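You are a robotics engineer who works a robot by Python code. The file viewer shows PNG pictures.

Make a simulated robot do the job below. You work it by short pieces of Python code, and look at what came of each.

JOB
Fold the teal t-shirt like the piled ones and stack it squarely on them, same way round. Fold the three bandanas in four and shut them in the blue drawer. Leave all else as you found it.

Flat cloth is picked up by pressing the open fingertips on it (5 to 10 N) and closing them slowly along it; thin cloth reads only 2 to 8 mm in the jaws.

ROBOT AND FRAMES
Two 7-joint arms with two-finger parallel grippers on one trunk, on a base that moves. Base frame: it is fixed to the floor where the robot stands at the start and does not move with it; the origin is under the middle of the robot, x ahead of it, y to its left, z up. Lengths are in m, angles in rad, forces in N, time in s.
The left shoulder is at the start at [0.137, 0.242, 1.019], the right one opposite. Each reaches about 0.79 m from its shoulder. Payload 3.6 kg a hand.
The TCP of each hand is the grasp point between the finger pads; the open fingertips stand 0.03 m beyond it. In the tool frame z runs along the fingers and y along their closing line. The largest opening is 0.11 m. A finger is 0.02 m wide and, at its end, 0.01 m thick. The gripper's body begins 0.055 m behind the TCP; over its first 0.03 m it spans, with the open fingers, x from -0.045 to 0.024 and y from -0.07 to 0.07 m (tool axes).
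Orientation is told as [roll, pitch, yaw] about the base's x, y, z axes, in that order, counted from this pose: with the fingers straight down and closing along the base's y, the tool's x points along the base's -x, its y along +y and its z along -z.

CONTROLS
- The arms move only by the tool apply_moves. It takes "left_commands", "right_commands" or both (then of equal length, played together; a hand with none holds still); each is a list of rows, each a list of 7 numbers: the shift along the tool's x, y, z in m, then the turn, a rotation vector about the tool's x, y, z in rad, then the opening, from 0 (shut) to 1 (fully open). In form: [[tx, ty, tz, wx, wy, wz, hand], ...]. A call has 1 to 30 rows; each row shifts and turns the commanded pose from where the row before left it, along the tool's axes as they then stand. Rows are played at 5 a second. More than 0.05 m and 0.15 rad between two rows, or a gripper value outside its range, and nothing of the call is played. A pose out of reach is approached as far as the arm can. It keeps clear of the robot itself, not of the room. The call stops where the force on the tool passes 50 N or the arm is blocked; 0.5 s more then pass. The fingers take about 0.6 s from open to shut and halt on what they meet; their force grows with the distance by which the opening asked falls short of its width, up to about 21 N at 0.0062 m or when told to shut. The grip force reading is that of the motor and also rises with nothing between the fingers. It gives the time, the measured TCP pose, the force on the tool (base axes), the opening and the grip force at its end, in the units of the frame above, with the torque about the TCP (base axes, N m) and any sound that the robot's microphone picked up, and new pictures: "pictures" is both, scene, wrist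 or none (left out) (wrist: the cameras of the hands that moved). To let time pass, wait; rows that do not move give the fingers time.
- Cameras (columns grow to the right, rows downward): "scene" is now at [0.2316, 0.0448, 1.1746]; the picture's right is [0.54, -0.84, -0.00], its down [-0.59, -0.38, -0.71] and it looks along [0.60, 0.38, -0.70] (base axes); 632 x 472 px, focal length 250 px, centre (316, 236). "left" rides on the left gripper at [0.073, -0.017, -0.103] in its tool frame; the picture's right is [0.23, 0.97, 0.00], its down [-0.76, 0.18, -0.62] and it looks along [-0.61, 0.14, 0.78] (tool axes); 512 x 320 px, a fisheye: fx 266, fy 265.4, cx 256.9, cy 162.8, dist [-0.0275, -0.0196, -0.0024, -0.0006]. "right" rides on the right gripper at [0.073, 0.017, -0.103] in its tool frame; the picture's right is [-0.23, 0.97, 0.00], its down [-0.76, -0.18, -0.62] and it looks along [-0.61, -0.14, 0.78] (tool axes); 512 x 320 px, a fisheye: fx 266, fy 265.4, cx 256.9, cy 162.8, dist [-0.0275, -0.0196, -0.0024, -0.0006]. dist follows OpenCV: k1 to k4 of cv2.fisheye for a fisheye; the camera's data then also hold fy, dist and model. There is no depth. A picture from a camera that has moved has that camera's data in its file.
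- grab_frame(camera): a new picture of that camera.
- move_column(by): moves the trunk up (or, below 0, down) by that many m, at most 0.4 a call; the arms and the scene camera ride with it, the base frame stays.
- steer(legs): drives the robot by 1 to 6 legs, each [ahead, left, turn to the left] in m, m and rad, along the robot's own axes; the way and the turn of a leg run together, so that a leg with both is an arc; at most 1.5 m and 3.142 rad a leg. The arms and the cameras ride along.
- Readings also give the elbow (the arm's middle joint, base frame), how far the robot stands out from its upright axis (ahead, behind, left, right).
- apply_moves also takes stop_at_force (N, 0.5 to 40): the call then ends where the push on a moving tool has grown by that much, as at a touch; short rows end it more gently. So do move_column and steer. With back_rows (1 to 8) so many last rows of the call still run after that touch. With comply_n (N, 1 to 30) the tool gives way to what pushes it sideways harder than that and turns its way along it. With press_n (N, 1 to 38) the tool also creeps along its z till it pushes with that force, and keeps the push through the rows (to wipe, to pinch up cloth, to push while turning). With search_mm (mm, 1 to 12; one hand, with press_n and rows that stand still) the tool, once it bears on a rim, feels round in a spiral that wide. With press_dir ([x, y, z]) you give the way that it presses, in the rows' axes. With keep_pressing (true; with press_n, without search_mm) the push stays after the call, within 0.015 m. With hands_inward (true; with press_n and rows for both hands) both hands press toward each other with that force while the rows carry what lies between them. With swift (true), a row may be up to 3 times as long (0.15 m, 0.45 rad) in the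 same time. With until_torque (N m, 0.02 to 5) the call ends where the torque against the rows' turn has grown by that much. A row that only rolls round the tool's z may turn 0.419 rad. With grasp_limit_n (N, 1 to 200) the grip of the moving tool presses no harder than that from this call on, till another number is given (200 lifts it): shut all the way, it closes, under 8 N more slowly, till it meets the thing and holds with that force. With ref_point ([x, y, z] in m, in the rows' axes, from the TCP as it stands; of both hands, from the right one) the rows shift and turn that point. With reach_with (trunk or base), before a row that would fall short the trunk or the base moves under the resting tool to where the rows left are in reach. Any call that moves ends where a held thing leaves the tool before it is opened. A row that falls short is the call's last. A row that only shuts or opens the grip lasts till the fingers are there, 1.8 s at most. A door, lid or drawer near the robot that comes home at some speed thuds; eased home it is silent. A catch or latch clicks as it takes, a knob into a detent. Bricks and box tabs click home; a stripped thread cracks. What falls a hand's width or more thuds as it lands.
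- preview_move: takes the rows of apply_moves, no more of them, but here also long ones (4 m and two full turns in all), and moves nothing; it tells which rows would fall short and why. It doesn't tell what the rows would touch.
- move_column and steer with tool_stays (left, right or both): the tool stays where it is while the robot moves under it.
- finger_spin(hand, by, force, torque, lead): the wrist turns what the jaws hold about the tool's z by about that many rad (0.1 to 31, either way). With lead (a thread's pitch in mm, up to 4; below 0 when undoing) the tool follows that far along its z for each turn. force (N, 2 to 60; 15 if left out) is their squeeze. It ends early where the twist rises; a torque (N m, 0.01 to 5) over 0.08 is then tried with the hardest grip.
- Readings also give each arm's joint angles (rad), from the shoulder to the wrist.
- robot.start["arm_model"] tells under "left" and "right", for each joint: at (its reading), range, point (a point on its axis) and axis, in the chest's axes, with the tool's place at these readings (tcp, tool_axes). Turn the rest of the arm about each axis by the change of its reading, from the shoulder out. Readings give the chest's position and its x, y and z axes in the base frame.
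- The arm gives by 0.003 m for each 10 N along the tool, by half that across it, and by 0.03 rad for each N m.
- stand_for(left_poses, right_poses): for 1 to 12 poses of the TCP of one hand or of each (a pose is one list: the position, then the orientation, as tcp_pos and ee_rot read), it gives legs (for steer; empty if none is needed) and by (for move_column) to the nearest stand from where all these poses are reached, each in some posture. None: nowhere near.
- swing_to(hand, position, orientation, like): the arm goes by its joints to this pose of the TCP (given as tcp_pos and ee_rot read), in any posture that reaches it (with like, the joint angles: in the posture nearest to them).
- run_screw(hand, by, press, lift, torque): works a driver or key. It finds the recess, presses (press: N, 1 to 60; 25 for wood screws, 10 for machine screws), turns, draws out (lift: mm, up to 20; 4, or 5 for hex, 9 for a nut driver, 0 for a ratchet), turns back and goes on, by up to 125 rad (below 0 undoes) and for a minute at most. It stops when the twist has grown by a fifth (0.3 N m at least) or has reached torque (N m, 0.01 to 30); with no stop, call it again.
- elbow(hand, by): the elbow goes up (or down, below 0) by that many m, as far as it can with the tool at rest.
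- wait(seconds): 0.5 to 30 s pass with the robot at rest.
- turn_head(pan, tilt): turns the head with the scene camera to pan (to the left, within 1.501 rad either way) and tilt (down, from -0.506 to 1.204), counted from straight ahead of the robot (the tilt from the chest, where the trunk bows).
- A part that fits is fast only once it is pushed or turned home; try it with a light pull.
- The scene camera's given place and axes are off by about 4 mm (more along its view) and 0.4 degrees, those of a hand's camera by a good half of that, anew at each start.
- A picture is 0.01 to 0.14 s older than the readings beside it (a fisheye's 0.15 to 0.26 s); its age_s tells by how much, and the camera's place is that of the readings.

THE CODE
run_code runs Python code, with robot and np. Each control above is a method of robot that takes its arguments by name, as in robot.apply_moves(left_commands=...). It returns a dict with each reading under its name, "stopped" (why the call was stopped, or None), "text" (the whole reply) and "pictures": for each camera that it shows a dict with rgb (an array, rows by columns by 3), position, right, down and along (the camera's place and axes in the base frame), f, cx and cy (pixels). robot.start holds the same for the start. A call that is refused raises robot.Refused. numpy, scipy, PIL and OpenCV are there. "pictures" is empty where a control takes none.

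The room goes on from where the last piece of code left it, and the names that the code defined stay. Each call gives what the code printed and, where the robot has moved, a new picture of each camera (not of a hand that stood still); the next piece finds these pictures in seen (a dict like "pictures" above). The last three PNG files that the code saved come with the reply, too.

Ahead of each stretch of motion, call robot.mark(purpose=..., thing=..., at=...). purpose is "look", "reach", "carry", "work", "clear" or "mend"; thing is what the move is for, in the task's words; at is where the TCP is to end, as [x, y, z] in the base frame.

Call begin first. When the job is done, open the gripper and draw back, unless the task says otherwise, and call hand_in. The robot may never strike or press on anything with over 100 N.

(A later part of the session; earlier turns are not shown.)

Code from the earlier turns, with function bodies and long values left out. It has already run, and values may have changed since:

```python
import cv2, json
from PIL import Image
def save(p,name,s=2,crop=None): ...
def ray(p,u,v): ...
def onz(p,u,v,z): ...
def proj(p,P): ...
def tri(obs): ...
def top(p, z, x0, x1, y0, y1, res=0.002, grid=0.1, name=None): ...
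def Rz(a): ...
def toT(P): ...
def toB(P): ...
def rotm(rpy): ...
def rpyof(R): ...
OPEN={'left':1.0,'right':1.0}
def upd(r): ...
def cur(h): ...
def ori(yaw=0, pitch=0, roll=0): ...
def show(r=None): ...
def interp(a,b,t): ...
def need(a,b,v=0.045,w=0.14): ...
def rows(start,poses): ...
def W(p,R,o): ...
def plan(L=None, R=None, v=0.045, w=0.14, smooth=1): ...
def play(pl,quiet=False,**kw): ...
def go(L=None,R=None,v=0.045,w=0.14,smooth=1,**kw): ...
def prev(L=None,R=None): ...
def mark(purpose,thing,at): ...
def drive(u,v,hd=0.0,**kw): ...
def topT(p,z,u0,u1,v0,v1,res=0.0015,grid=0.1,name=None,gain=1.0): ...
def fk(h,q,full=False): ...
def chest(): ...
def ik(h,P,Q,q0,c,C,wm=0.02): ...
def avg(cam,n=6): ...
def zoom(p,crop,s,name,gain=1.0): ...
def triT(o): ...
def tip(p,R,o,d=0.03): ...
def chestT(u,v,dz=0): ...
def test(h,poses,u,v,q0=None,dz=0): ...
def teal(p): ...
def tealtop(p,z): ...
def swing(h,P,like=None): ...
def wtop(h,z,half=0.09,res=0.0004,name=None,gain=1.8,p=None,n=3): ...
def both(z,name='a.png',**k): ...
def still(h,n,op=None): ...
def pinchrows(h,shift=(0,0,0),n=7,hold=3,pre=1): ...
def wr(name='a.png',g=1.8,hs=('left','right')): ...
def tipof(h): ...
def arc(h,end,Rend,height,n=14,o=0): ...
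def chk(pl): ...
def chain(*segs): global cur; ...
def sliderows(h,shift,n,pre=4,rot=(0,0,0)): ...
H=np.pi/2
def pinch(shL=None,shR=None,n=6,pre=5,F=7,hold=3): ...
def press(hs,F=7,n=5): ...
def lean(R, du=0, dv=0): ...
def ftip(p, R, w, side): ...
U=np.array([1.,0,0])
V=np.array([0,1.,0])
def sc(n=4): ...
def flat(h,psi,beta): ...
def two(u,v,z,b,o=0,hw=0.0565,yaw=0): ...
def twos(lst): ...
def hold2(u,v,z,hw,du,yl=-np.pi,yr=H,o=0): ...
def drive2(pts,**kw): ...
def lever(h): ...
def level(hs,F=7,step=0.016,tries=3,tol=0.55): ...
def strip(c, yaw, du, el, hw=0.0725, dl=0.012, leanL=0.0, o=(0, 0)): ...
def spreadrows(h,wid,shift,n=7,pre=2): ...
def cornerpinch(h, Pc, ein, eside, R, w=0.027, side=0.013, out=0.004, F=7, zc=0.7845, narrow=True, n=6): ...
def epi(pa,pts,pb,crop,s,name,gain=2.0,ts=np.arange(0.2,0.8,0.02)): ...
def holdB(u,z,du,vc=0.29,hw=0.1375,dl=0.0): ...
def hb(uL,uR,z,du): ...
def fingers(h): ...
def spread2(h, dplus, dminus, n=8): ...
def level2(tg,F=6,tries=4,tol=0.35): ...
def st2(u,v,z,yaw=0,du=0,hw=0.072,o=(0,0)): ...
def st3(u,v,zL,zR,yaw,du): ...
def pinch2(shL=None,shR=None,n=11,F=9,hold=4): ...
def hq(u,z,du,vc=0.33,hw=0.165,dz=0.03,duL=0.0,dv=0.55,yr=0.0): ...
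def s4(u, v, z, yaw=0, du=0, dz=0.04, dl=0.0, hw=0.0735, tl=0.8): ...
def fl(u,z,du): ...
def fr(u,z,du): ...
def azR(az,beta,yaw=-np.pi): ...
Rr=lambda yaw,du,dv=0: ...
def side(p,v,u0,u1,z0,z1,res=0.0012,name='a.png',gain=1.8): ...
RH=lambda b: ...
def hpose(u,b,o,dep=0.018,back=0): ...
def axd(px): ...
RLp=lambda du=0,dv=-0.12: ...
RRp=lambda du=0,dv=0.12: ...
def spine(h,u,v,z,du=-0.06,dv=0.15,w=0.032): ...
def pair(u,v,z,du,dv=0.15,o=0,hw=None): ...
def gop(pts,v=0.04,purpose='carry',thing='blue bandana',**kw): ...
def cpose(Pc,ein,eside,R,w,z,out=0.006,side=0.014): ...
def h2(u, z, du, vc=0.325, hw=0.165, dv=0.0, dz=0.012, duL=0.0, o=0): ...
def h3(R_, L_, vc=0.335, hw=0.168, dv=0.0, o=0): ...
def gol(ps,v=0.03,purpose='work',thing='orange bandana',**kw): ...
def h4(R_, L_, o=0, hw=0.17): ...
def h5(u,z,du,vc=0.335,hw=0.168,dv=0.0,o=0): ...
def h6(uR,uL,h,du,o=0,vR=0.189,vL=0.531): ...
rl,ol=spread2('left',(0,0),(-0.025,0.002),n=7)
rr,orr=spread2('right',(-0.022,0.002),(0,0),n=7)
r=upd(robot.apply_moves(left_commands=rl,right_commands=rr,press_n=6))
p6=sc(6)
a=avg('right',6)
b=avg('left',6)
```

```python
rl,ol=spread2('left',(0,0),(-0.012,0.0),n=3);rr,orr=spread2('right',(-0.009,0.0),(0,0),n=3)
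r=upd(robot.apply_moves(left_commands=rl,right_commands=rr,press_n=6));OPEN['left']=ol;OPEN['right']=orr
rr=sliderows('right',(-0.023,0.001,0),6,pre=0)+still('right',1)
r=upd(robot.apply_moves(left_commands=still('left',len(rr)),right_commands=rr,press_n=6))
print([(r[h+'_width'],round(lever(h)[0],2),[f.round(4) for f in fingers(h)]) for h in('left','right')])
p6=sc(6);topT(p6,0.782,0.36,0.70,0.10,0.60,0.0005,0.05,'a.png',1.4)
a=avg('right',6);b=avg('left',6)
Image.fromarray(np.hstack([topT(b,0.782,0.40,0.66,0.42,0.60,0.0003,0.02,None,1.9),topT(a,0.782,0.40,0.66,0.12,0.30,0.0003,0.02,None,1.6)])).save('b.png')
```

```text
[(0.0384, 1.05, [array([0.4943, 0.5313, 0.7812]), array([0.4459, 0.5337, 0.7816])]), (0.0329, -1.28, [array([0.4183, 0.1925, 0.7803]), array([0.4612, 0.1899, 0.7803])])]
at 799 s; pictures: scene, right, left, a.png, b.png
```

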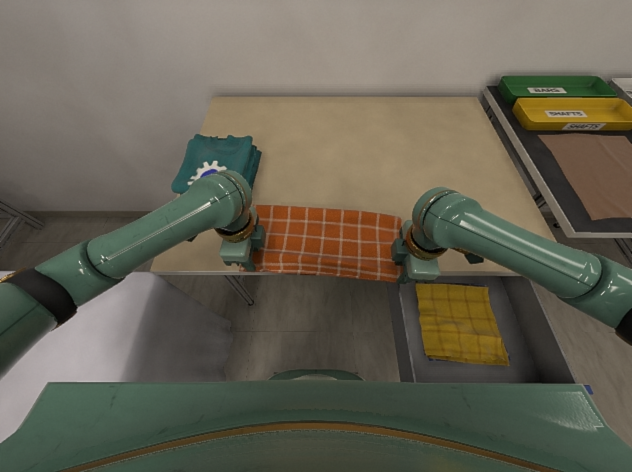

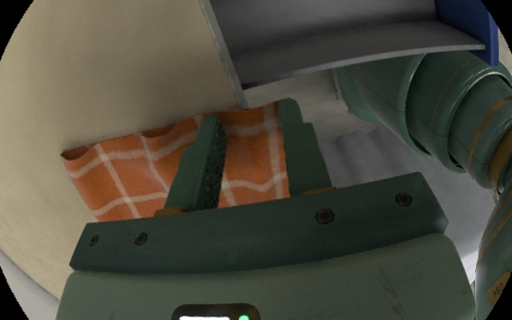

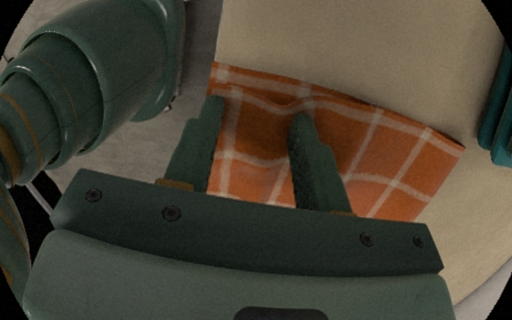

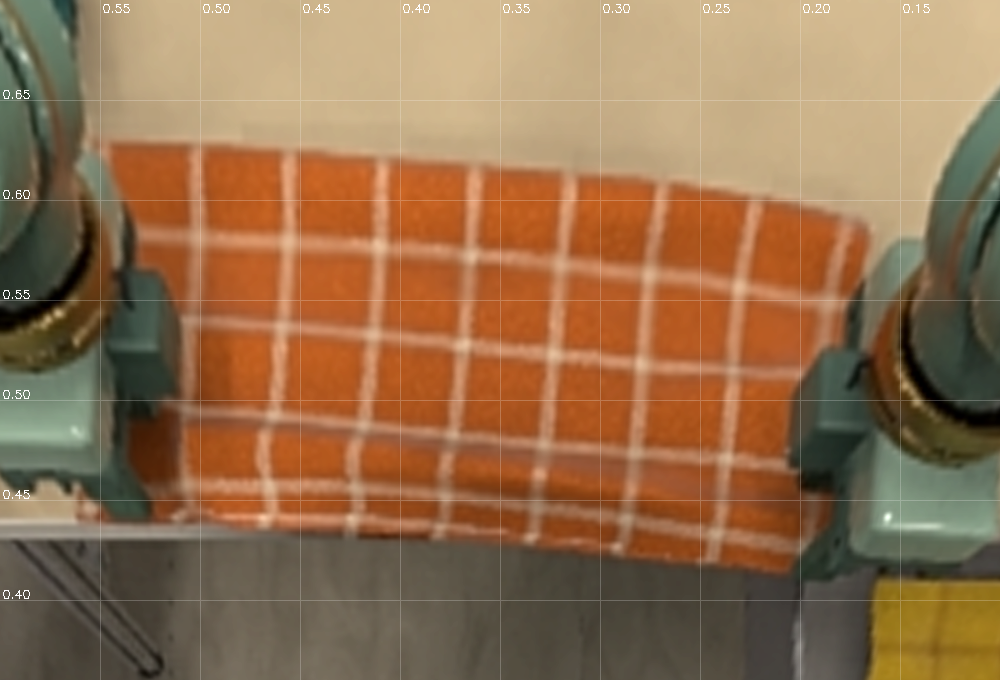

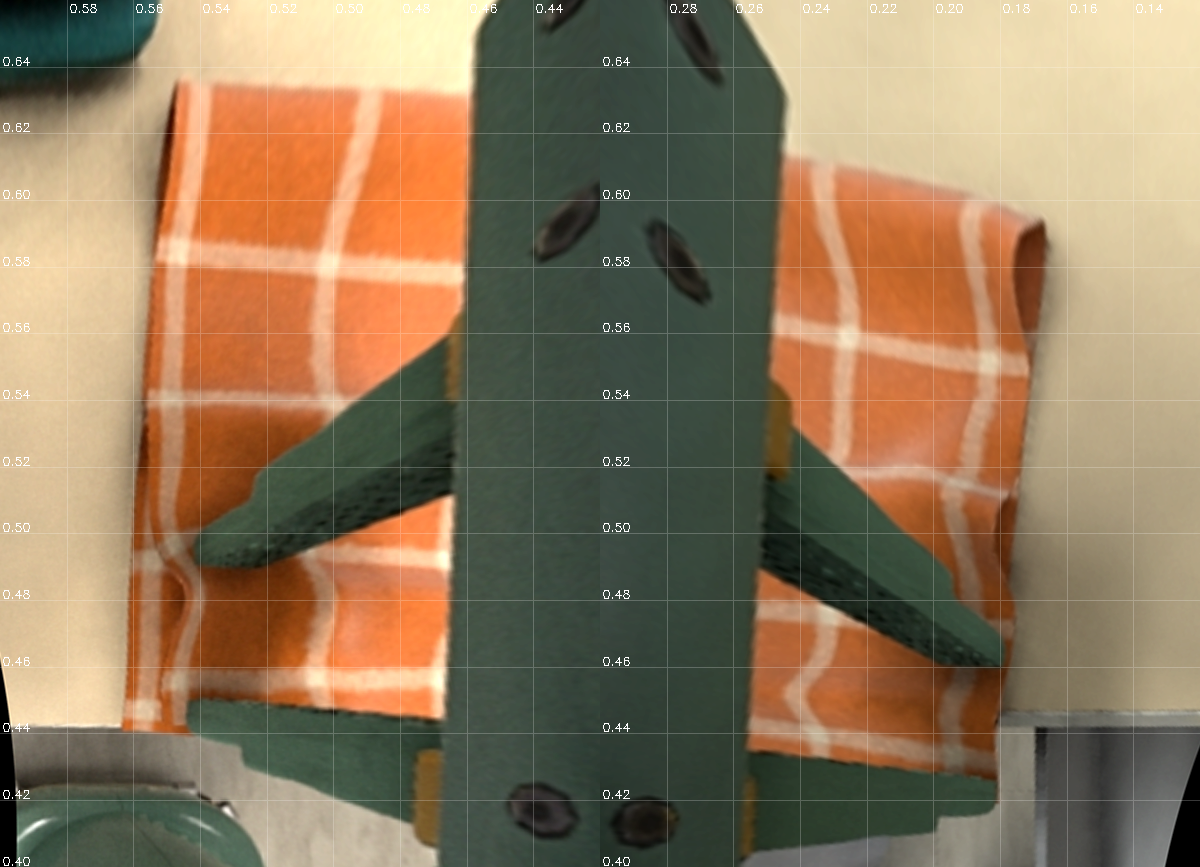

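```python
RFL=Rz(-0.15)@lean(ori(-H),1.1)
bu,bv=-0.02,0.295;sh=np.array([0.068-bu,0.380-bv,0])
PL,RL_,oL=cur('left');PR,RR_,oR=cur('right')
Lp=[W(PL+[0,0,0.03],RL_,oL),tip([0.49,0.44,0.87],lean(ori(-H-0.08),0.5),0.38),tip(np.array([0.395,0.21,0.85])+sh,RFL,0.41)]
Rp=[W(PR+[0,0,0.03],RR_,oR),tip([0.56,0.22,0.86],ori(2.2),0.38),tip(np.array([0.572,0.2,0.85])+sh,ori(np.pi-0.15),0.048/0.11)]
pl=plan(Lp,Rp)
if chk(pl):
    mark('reach','orange bandana',Rp[-1][0]-sh);r=play(pl,quiet=True)
    if not r['stopped']:
        drive(bu,bv)
        p6=sc(6);topT(p6,0.782,0.36,0.70,0.10,0.60,0.0005,0.05,'a.png',1.4)
        b=avg('left',6);a=avg('right',6)
        Image.fromarray(np.hstack([cv2.resize(np.clip(b['rgb']*1.9,0,255).astype(np.uint8),None,fx=1.9,fy=1.9)[:600],topT(a,0.784,0.48,0.66,0.12,0.30,0.0003,0.02,None,1.6)[:600]])).save('b.png')
```

```text
left hand would fall short: row 11, 12, 13 (row 11: the arm would meet the robot's body; short by 0.018 m and 0.07 rad; the last pose is in reach with the trunk moved by 0.05 m; with reach_with the robot looks for a place from which the rows are in reach)
at 799 s; pictures: scene
```

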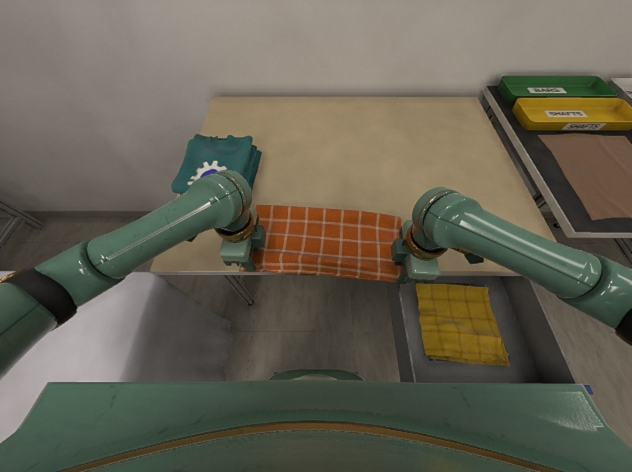

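```python
for bu,bv in((-0.02,0.26),(-0.03,0.24),(-0.02,0.22),(-0.01,0.2),(0.0,0.18)):
    sh=np.array([0.068-bu,0.380-bv,0]);print(bu,bv)
    Lp=[tip([0.49,0.46,0.87],lean(ori(-H-0.08),0.5),0.38),tip(np.array([0.42,0.21,0.85])+sh,Rz(-0.15)@lean(ori(-H),0.9),0.41),tip(np.array([0.405,0.207,0.802])+sh,RFL,0.41),tip(np.array([0.443,0.2,0.781])+sh,RFL,0.41)]
    Rp=[tip([0.56,0.22,0.86],ori(2.2),0.38),tip(np.array([0.57,0.2,0.85])+sh,ori(np.pi-0.15),0.43),tip(np.array([0.578,0.2,0.81])+sh,ori(np.pi-0.15),0.43),tip(np.array([0.578,0.2,0.778])+sh,ori(np.pi-0.15),0.43)]
    prev(Lp,Rp)
```

```text
-0.02 0.26
every row is in reach
-0.03 0.24
every row is in reach
-0.02 0.22
every row is in reach
-0.01 0.2
every row is in reach
0.0 0.18
every row is in reach
at 799 s; pictures: scene
```

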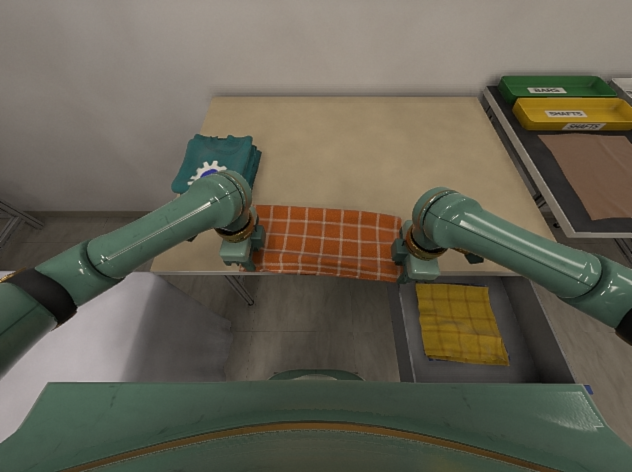

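```python
bu,bv=0.0,0.185;sh=np.array([0.068-bu,0.380-bv,0])
Lp=[W(PL+[0,0,0.03],RL_,oL),tip([0.49,0.47,0.86],lean(ori(-H-0.08),0.45),0.38),tip(np.array([0.415,0.21,0.85])+sh,Rz(-0.15)@lean(ori(-H),0.9),0.41)]
Rp=[W(PR+[0,0,0.03],RR_,oR),tip([0.57,0.26,0.86],ori(2.2),0.38),tip(np.array([0.572,0.2,0.845])+sh,ori(np.pi-0.15),0.048/0.11)]
pl=plan(Lp,Rp)
if chk(pl):
    mark('reach','orange bandana',Rp[-1][0]-sh);r=play(pl,quiet=True)
    if not r['stopped']:
        drive2([(0.005,0.32),(bu,bv)])
        p6=sc(6);topT(p6,0.782,0.36,0.70,0.10,0.60,0.0005,0.05,'a.png',1.4)
        b=avg('left',6);a=avg('right',6)
        Image.fromarray(np.hstack([cv2.resize(np.clip(b['rgb']*1.9,0,255).astype(np.uint8),None,fx=1.9,fy=1.9)[:600],topT(a,0.784,0.48,0.6601,0.12,0.30,0.0003,0.02,None,1.6)[:600]])).save('b.png')
```

```text
every row is in reach
left T [0.3901 0.2131 0.8672] rpy [ 0.897 -0.002 -1.724] F [-0.1 -0.6  0.2] w 0.0443 gf 0.0 elb [0.27 0.52 0.94] q [0.846, 0.384, -1.534, 2.239, 0.553, -2.142, 0.56]
right T [0.5702 0.2003 0.8695] rpy [ 0.005  -0.011   2.9942] F [-0.4  0.2 -0.1] w 0.0486 gf 0.0 elb [0.35 0.01 1.04] q [1.23, -0.131, -0.932, 0.894, 1.491, -2.147, -1.461]
t 804.2 stopped None | base T [0.0017 0.1904] -0.002 chest [0.0592 0.1892 1.1737] trunk [-0.287, 0.476]
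at 804 s; pictures: scene, right, left, a.png, b.png
```

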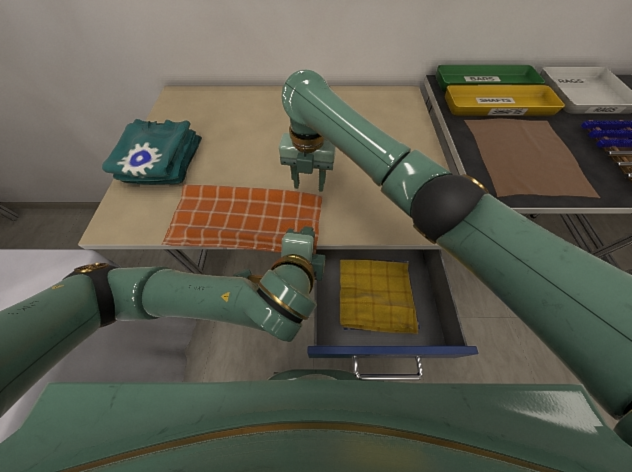

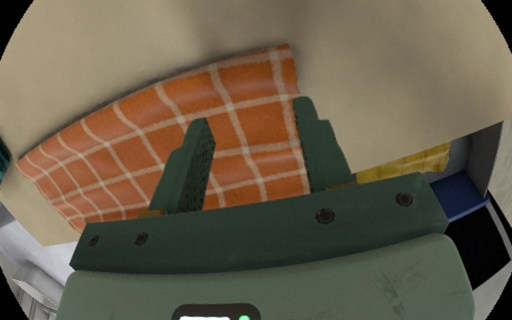

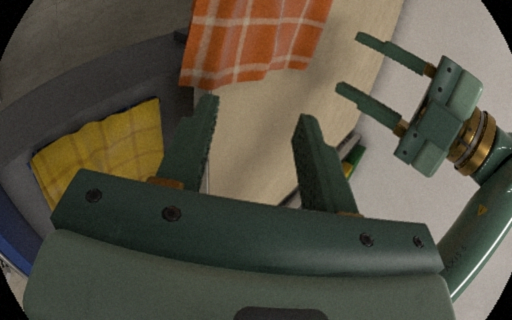

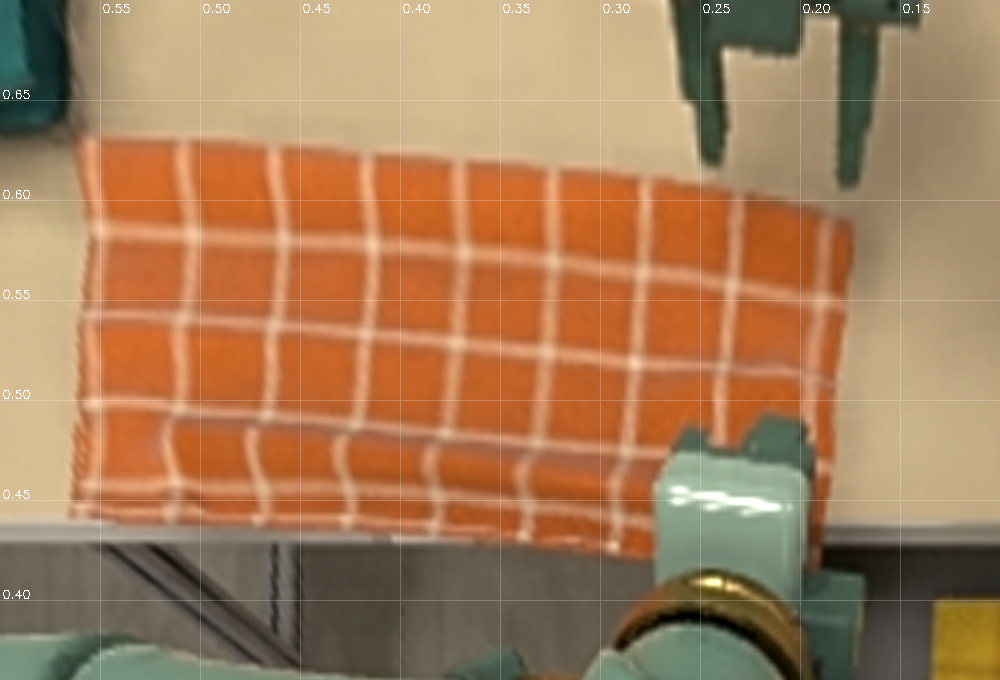

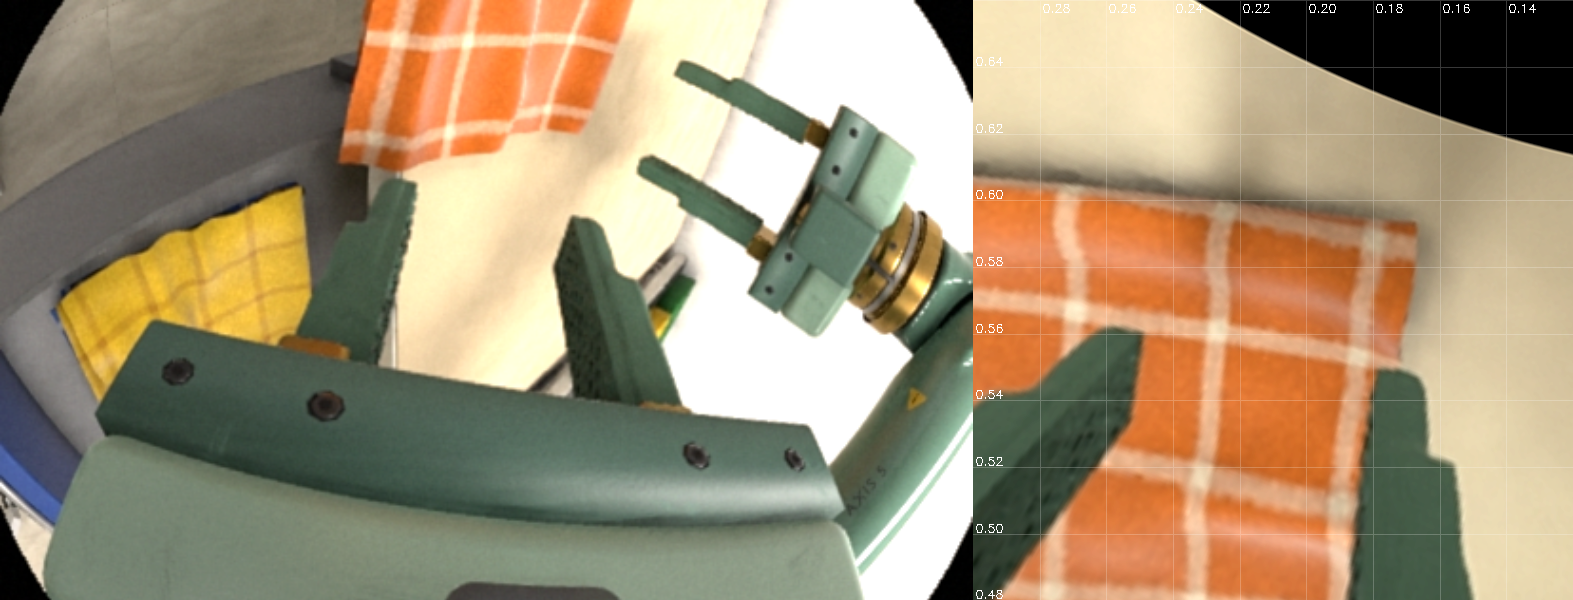

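```python
zoom(b,(90,0,260,130),6,'a.png',2.2)
def onv(p,px,v):
    o,d=ray(p,*px);o=toT(o);d=toT(d);return (o+d*(v-o[1])/d[1]).round(4)
print('wall top',[onv(b,px,0.19) for px in((170,29),(120,43),(60,70),(20,95))])
print('corner',[toT(onz(b,179,85,z)).round(4) for z in(0.77,0.775,0.781)],'edge',toT(onz(b,209,150,0.781)).round(4),toT(onz(b,209,92,0.781)).round(4))
print('scene side edge',toT(onz(p6,315,250,0.777)).round(4))
```

```text
wall top [array([0.5095, 0.19  , 0.6189]), array([0.4358, 0.19  , 0.6138]), array([0.3512, 0.19  , 0.6195]), array([0.2943, 0.19  , 0.626 ])]
corner [array([0.4167, 0.197 , 0.77  ]), array([0.4132, 0.2004, 0.775 ]), array([0.4089, 0.2045, 0.781 ])] edge [0.4403 0.1207 0.781 ] [0.4386 0.1867 0.781 ]
scene side edge [0.4274 0.191  0.777 ]
at 804 s; pictures: a.png
```

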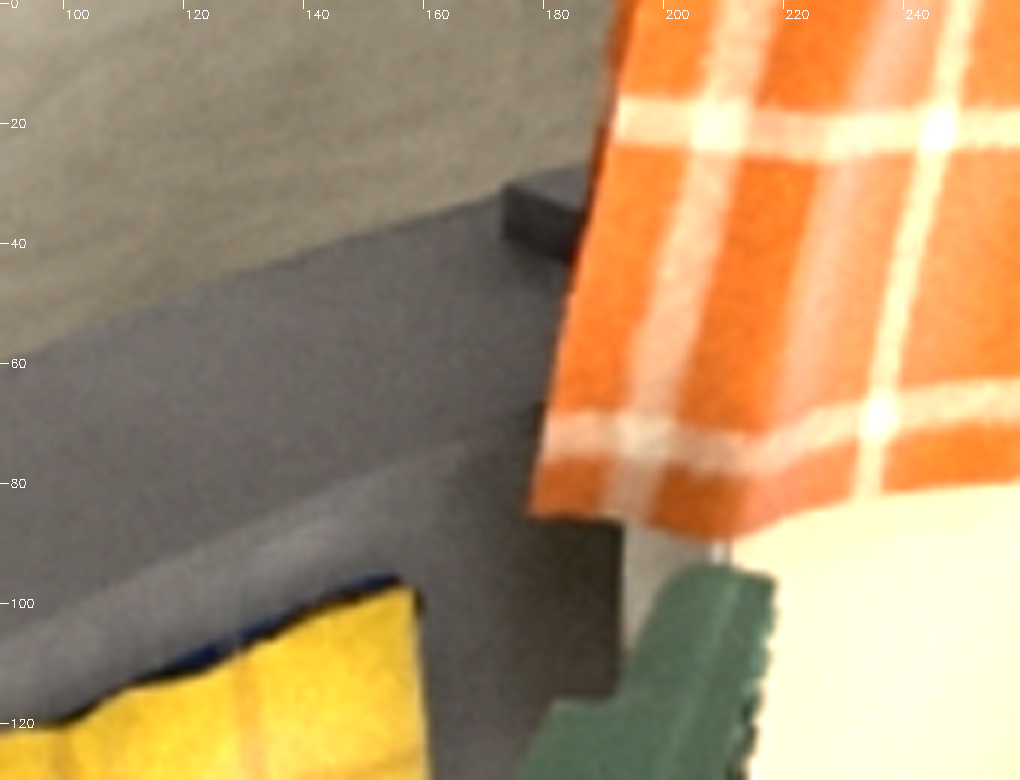

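```python
print('wall top',[onv(b,px,0.19) for px in((100,105),(140,85),(175,68))])
w=0.055;ein=np.array([0.13,0.99]);es=np.array([-0.99,0.13]);R4=ori(np.pi-0.13);Pc=(0.592,0.168)
Lp=[tip([0.398,0.215,0.80],Rz(-0.15)@lean(ori(-H),1.05),w/0.11),tip([0.418,0.211,0.783],RFL,w/0.11),tip([0.441,0.208,0.781],RFL,w/0.11)]
Rp=[cpose(Pc,ein,es,R4,0.048,0.815,out=0.008,side=0.017),cpose(Pc,ein,es,R4,0.048,0.797,out=0.008,side=0.017),cpose(Pc,ein,es,R4,0.048,0.784,out=0.008,side=0.017)]
pl=chain((Lp[:1],Rp[:1],0.025),(Lp[1:],Rp[1:],0.009))
if chk(pl):
    mark('reach','orange bandana',Lp[-1][0]);play(pl);wr('a.png',1.8)
```

```text
wall top [array([0.3606, 0.19  , 0.737 ]), array([0.4001, 0.19  , 0.7352]), array([0.4408, 0.19  , 0.7302])]
left hand would fall short: row 2, 3, 4 (row 2: the arm would meet the robot's body; short by 0.017 m and 0.052 rad; another posture of the arm reaches the last pose; with reach_with the robot looks for a place from which the rows are in reach)
at 804 s; pictures: scene
```

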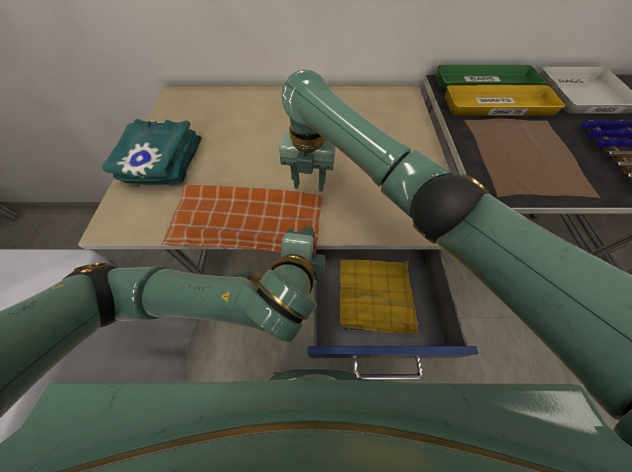

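```python
Lp=[tip([0.421,0.214,0.805],Rz(-0.15)@lean(ori(-H),0.92),w/0.11),tip([0.425,0.211,0.78],Rz(-0.15)@lean(ori(-H),0.98),w/0.11),tip([0.441,0.208,0.781],RFL,w/0.11)]
pl=chain((Lp[:1],Rp[:1],0.025),(Lp[1:],Rp[1:],0.009))
if chk(pl):
    mark('reach','orange bandana',Lp[-1][0]);play(pl);wr('a.png',1.8)
```

```text
every row is in reach
left T [0.4141 0.212  0.795 ] rpy [ 1.096  0.    -1.719] F [-0.  -0.7  0.1] w 0.0553 gf 0.0 elb [0.27 0.52 0.94] q [0.874, 0.379, -1.773, 1.946, 0.112, -1.836, 0.686]
right T [0.5798 0.2074 0.8138] rpy [ 0.     -0.002   3.0132] F [-0.5 -0.1  0.2] w 0.0477 gf 0.0 elb [0.35 0.04 1.04] q [1.227, -0.216, -0.977, 0.62, 1.314, -1.843, -1.731]
t 806.7 stopped None | base T [0.0017 0.1903] -0.002 chest [0.059  0.1898 1.1736] trunk [-0.287, 0.476]
   ["left joints allow a turn about the tool's z of: [4.538, -3.665]", "right joints allow a turn about the tool's z of: [4.887, -1.222]"]
at 807 s; pictures: scene, right, left, a.png
```

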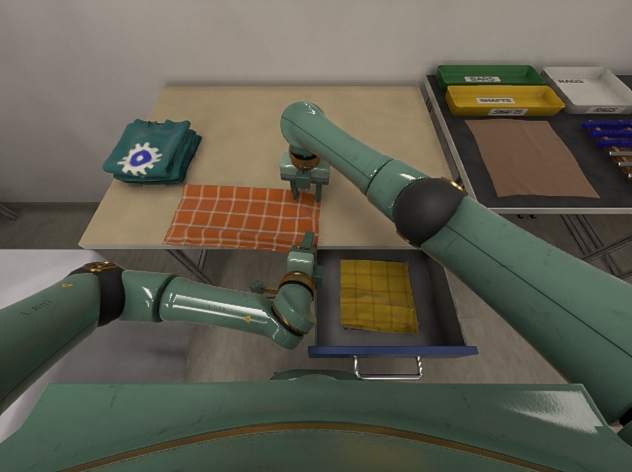

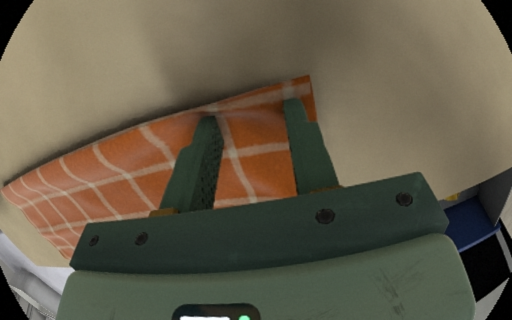

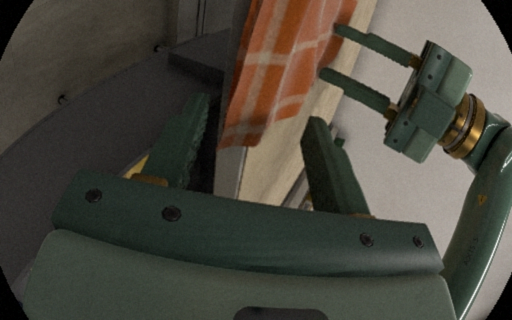

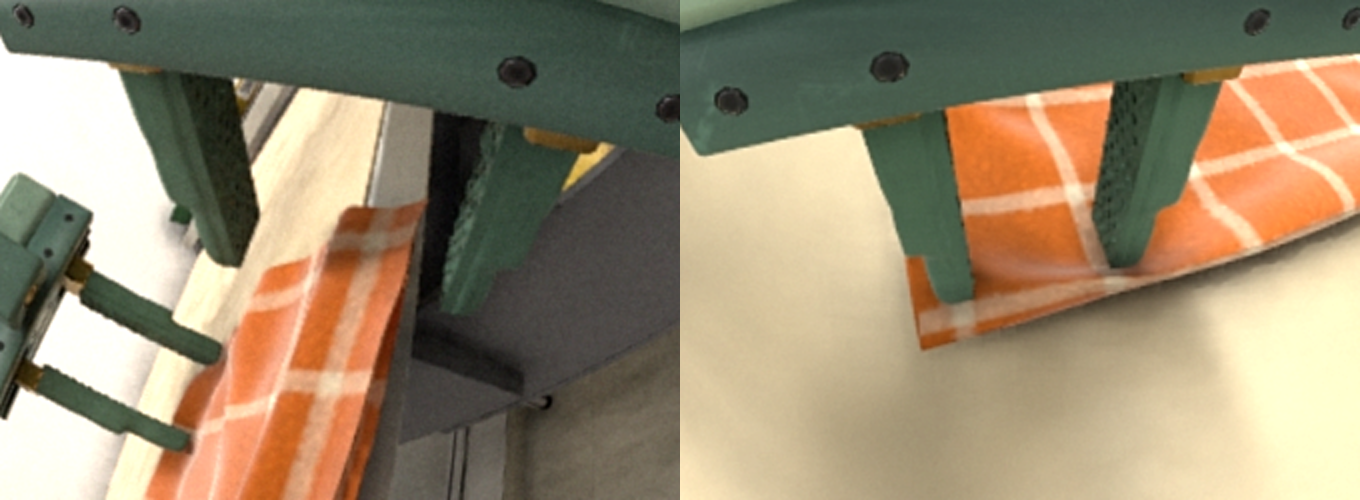

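```python
mark('work','orange bandana',cur('left')[0])
Lc=[tip([0.441-0.007*s,0.208+0.001*s,0.781+0.001*s],RFL,(w/0.11)*(1-s)) for s in(0.2,0.4,0.6,0.8,1.0)]
r=play({'left':Lc+[Lc[-1]]*3},quiet=True);print(r['left_width'],r['left_grip_force'],toT(r['left_force']))
r=press(['right'],9,4)
if r['right_force'][2]<6: r=press(['right'],9,3)
level2({'right':0.0},F=9,tries=3,tol=0.45)
r=pinch2(None,(ein[0]*0.016,ein[1]*0.016,0),n=11,F=9);wr('a.png',1.8)
```

```text
0.0031 4.7 [ 1.0716 -0.736   1.9   ]
{'right': (array([0.5802, 0.2079, 0.7805]), 10.2)}
levers {'right': 0.31} {'right': 10.2}
left T [0.4075 0.2133 0.7954] rpy [ 1.107  0.    -1.717] F [ 2.2 -0.3  1.4] w 0.0033 gf 5.6 elb [0.27 0.52 0.94] q [0.859, 0.382, -1.777, 1.958, 0.091, -1.854, 0.693]
right T [0.5822 0.2234 0.8102] rpy [ 0.002  -0.004   3.0142] F [-3.6 -2.1  9.3] w 0.0037 gf 6.4 elb [0.34 0.07 1.06] q [1.292, -0.332, -0.981, 0.377, 1.276, -1.716, -1.852]
t 812.6 stopped None | base T [0.0017 0.1903] -0.002 chest [0.0585 0.1893 1.1737] trunk [-0.287, 0.476]
   ["right joints allow a turn about the tool's z of: [4.887, -1.047]"]
at 813 s; pictures: scene, right, left, a.png
```

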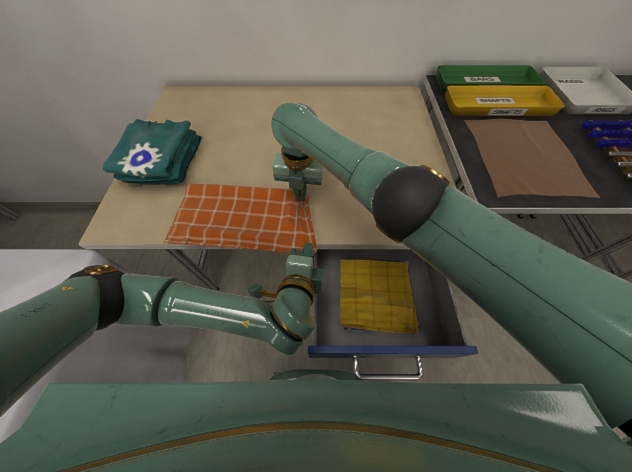

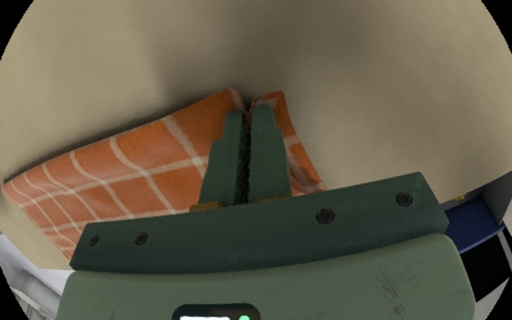

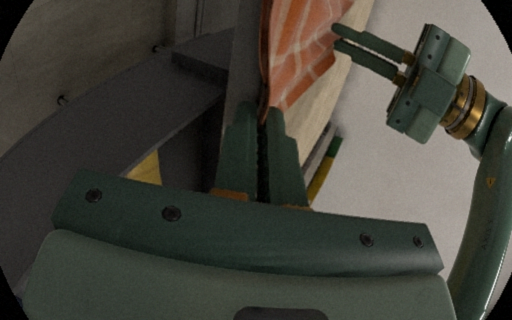

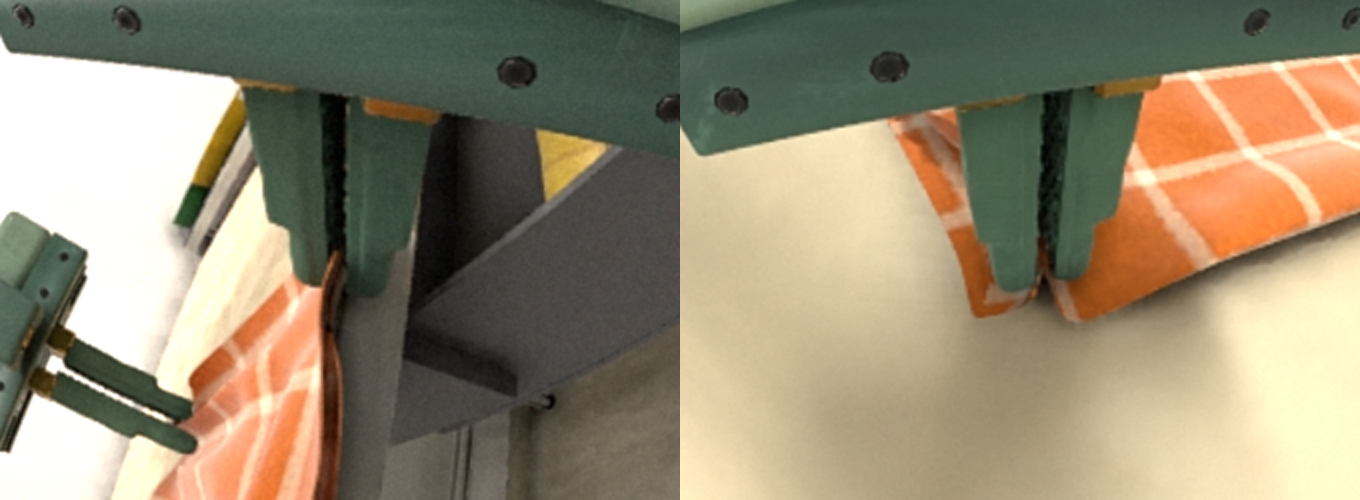

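```python
def s5(u,v,z,yaw=0,du=0,dz=0.02,dl=0.0,hw=0.069,tl=0.8,oL=0,oR=0):
    Q=Rz(yaw);c=np.array([u,v,z]);lat=Q@V;ax=Q@U
    return tip(c+lat*hw+np.array([0,0,dz])-ax*dl,lean(Q@lean(ori(-np.pi),0,-tl),du),oL),tip(c-lat*hw+np.array([0.007,0,0]),lean(ori(H+yaw),du),oR)
ps=[s5(0.507,0.222,0.80,H-0.13,0,0.004,0.004,tl=1.08),s5(0.525,0.26,0.89,H-0.3,0,0.012,0.004,tl=0.92),s5(0.54,0.28,1.0,0.85,0.1,0.02,0,tl=0.8),s5(0.53,0.25,1.10,0.35,0.2,0.022,0),s5(0.50,0.20,1.14,0.0,0.2,0.022,0)]
r=gol(ps,v=0.03)
if r:
    p6=sc(4);save(p6,'a.png',2);wr('b.png',1.8)
```

```text
every row is in reach
left T [0.4978 0.2899 1.182 ] rpy [0.799  0.195  3.1332] F [ 0.1 -0.3 -0.2] w 0.0025 gf 4.2 elb [0.31 0.64 1.21] q [1.892, 0.831, -1.325, 1.803, 2.442, -1.337, -1.854]
right T [0.4988 0.1308 1.1654] rpy [-0.208 -0.002  1.565] F [-0.4  0.3  0.3] w 0.0035 gf 5.6 elb [ 0.37 -0.13  1.25] q [1.981, 0.326, -1.309, 1.6, 2.484, -2.334, 0.581]
t 816.6 stopped None | base T [0.0017 0.1903] -0.002 chest [0.0594 0.1894 1.1732] trunk [-0.287, 0.476]
   ["left joints allow a turn about the tool's z of: [2.094, -5.236]", "right joints allow a turn about the tool's z of: [3.316, -4.014]"]
at 817 s; pictures: scene, right, left, a.png, b.png
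```

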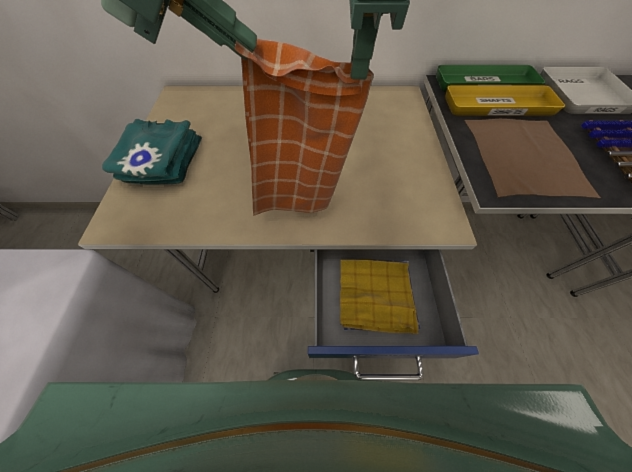

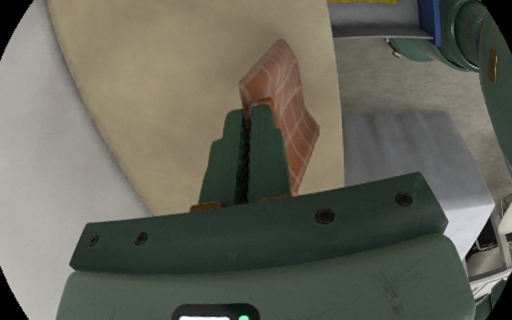

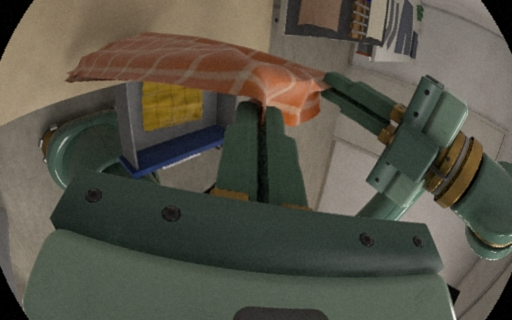

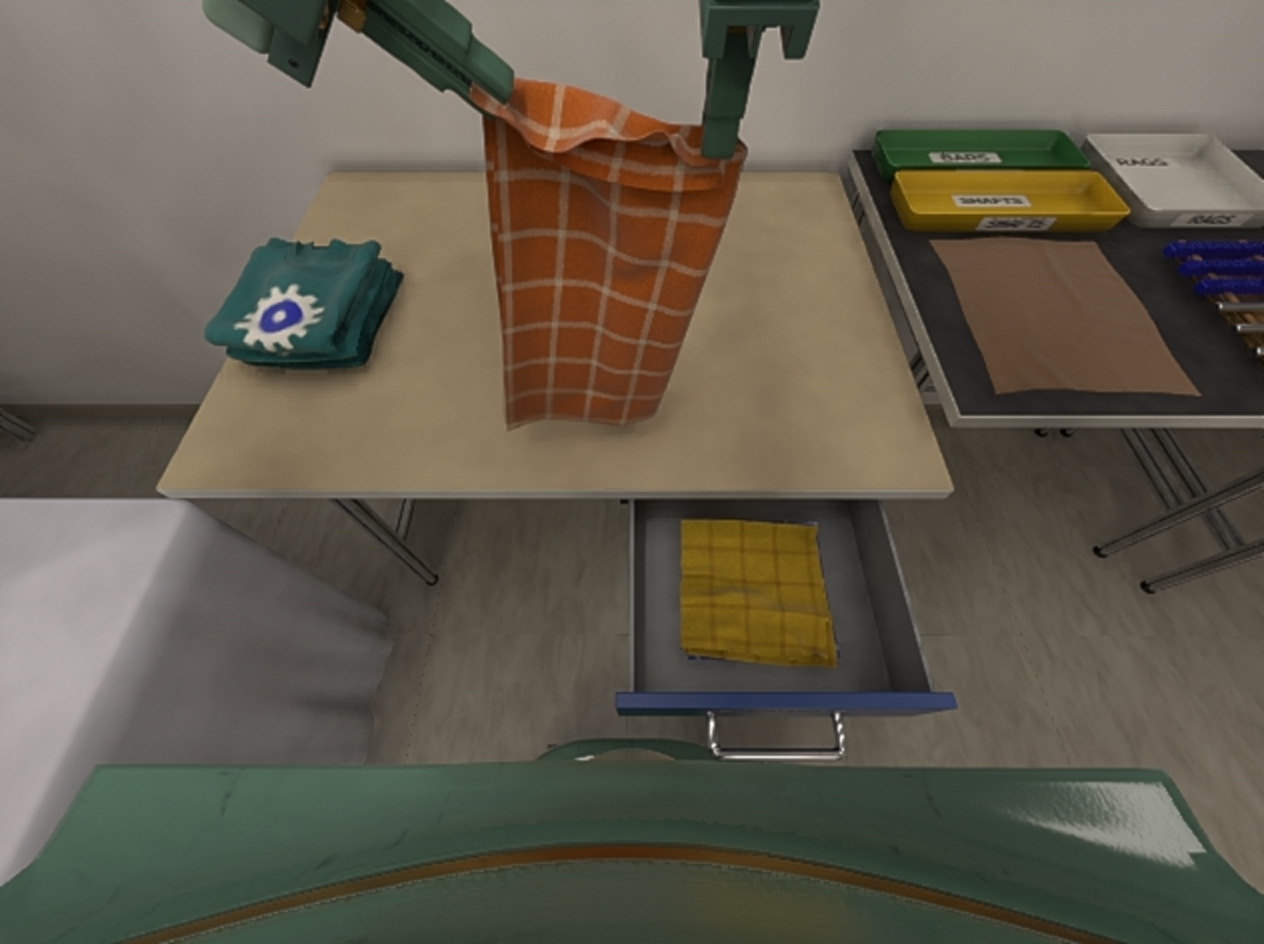

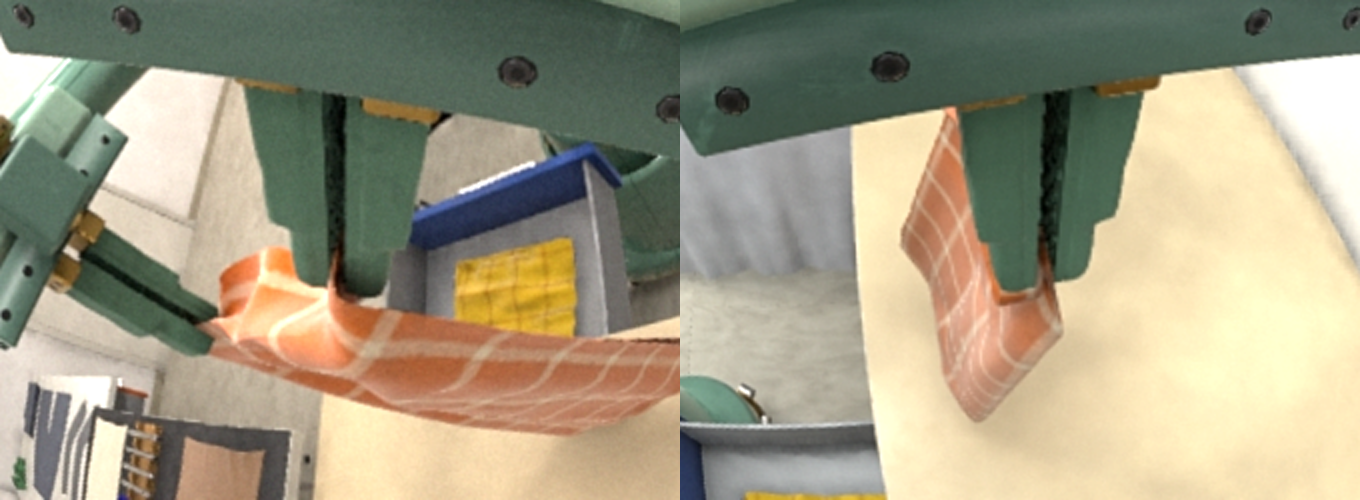

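```python
p6=sc(8);a=avg('right',6);b=avg('left',6)
zoom(p6,(220,25,385,125),7,'a.png',1.6);zoom(b,(200,40,350,140),7,'b.png',2.2);zoom(p6,(235,150,355,225),9,'c.png',1.8)
print('low R',triT([(p6,327,208),(a,281,39)]),'low L',triT([(p6,253,215),(b,66,80)]),triT([(p6,253,215),(a,318,128)]))
```

```text
low R (array([0.5406, 0.1613, 0.7942]), [0.001, 0.001]) low L (array([0.4877, 0.3334, 0.8397]), [0.0019, 0.0019]) (array([0.4982, 0.3401, 0.8232]), [0.0, 0.0])
at 817 s; pictures: a.png, b.png, c.png
```

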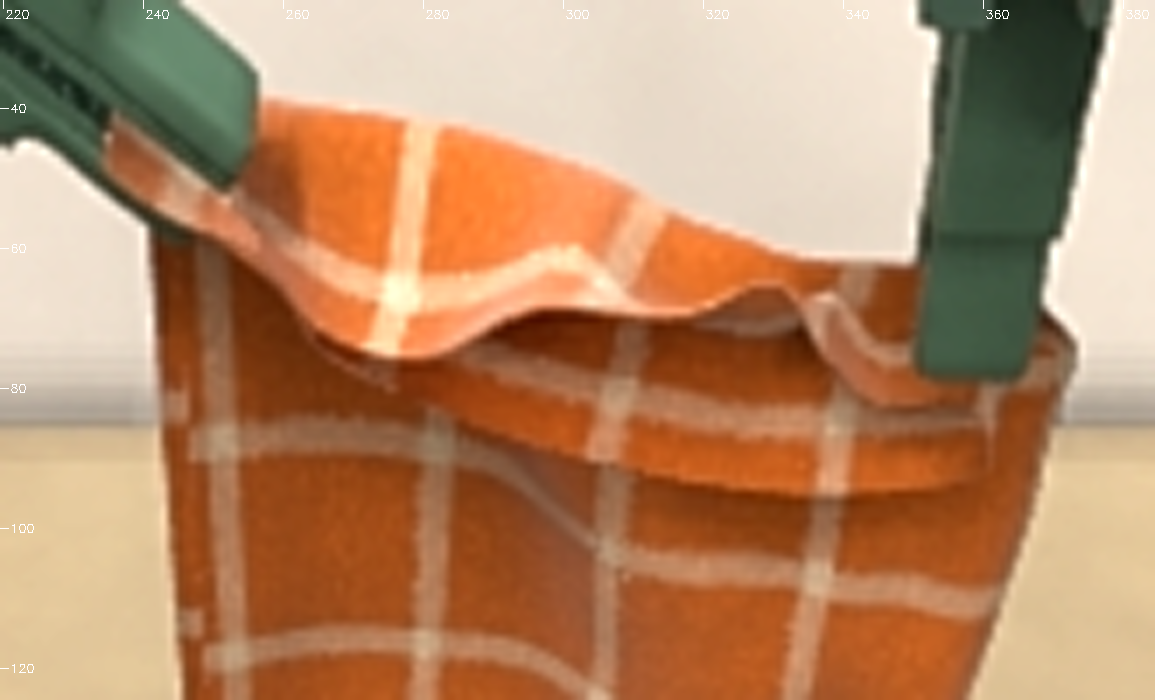

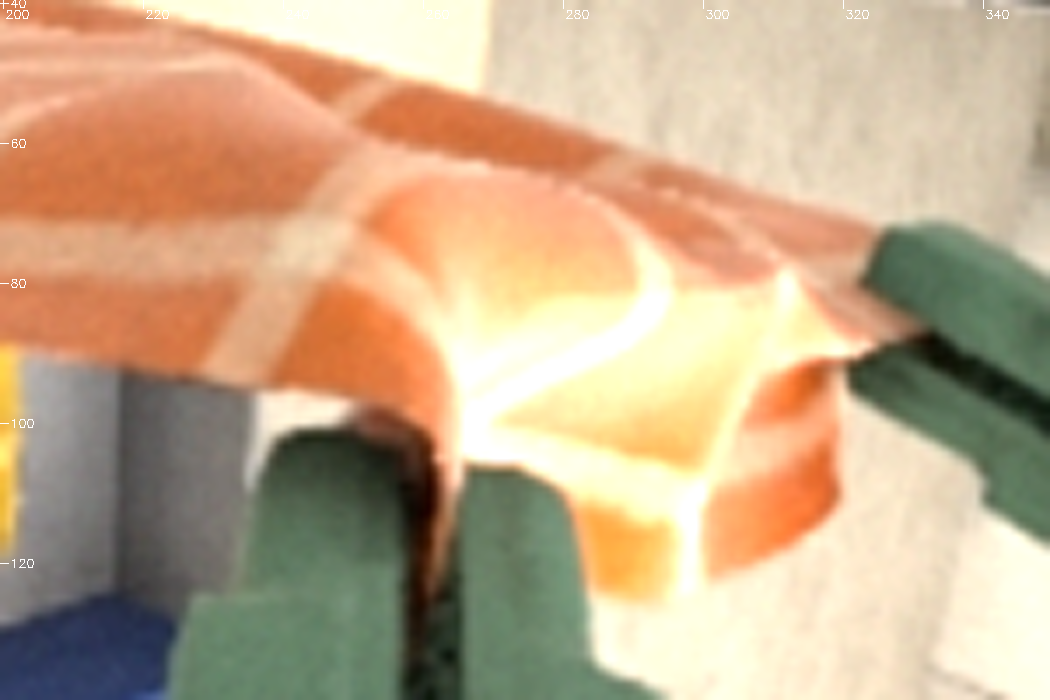

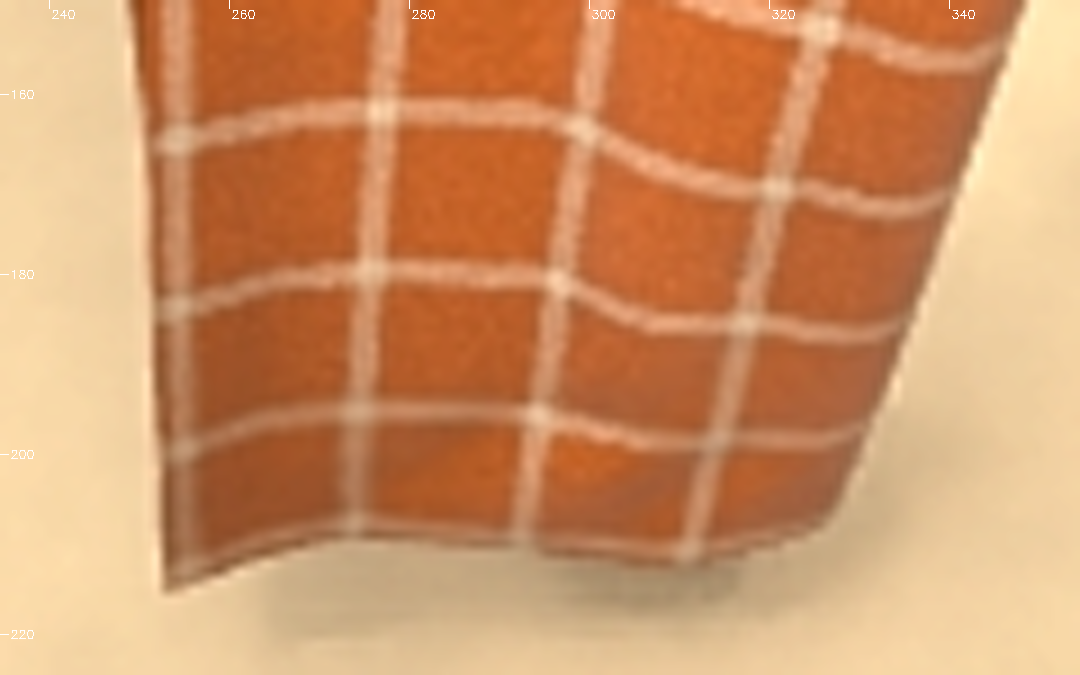

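```python
mark('carry','orange bandana',[0.523,0.036,1.165])
drive(0.026,0.097)
VC=0.088
ps=[s5(0.45,VC+0.005,1.145,0,0.15,0.008),s5(0.403,VC,1.125,0,0.05,0.005),s5(0.405,VC,1.088,0,0.0,0.005),s5(0.48,VC,1.066,0,0.0,0.005),s5(0.60,VC,0.978,0,0.12,0.005),s5(0.705,VC,0.905,0,0.33,0.005)]
r=gol(ps,v=0.03)
if r:
    p6=sc(6);topT(p6,0.782,0.38,0.80,-0.08,0.28,0.0005,0.05,'a.png',1.4);wr('b.png',1.8)
```

```text
left T [0.5211 0.1994 1.1817] rpy [0.799  0.196  3.1372] F [ 0.2  0.2 -0.3] w 0.0025 gf 3.7 elb [0.33 0.55 1.21] q [1.892, 0.833, -1.325, 1.805, 2.44, -1.335, -1.852]
right T [0.5229 0.0408 1.1654] rpy [-0.206 -0.002  1.568] F [-0.5  0.2 -0.1] w 0.0035 gf 5.8 elb [ 0.4  -0.22  1.25] q [1.981, 0.326, -1.311, 1.597, 2.484, -2.334, 0.579]
t 819.1 stopped None | base T [0.0244 0.0973] 0.003 chest [0.0831 0.098  1.1734] trunk [-0.287, 0.477]
every row is in reach
left T [0.6981 0.1783 0.9301] rpy [ 0.803  0.328 -3.139] F [ 0.1 -0.4  0. ] w 0.0025 gf 4.2 elb [0.39 0.43 1.08] q [1.403, 0.375, -1.274, 0.909, 2.227, -1.119, -2.724]
right T [0.7029 0.018  0.9339] rpy [-0.33  -0.002  1.575] F [-0.2 -0.1  0.3] w 0.0034 gf 5.6 elb [ 0.41 -0.15  1.09] q [1.44, 0.103, -1.133, 0.904, 1.41, -1.731, -0.335]
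t 824.0 stopped None | base T [0.0244 0.0973] 0.003 chest [0.0832 0.0977 1.1733] trunk [-0.287, 0.477]
   ["left joints allow a turn about the tool's z of: [0.349, -5.934]", "right joints allow a turn about the tool's z of: [3.316, -2.618]"]
at 824 s; pictures: scene, right, left, a.png, b.png
```

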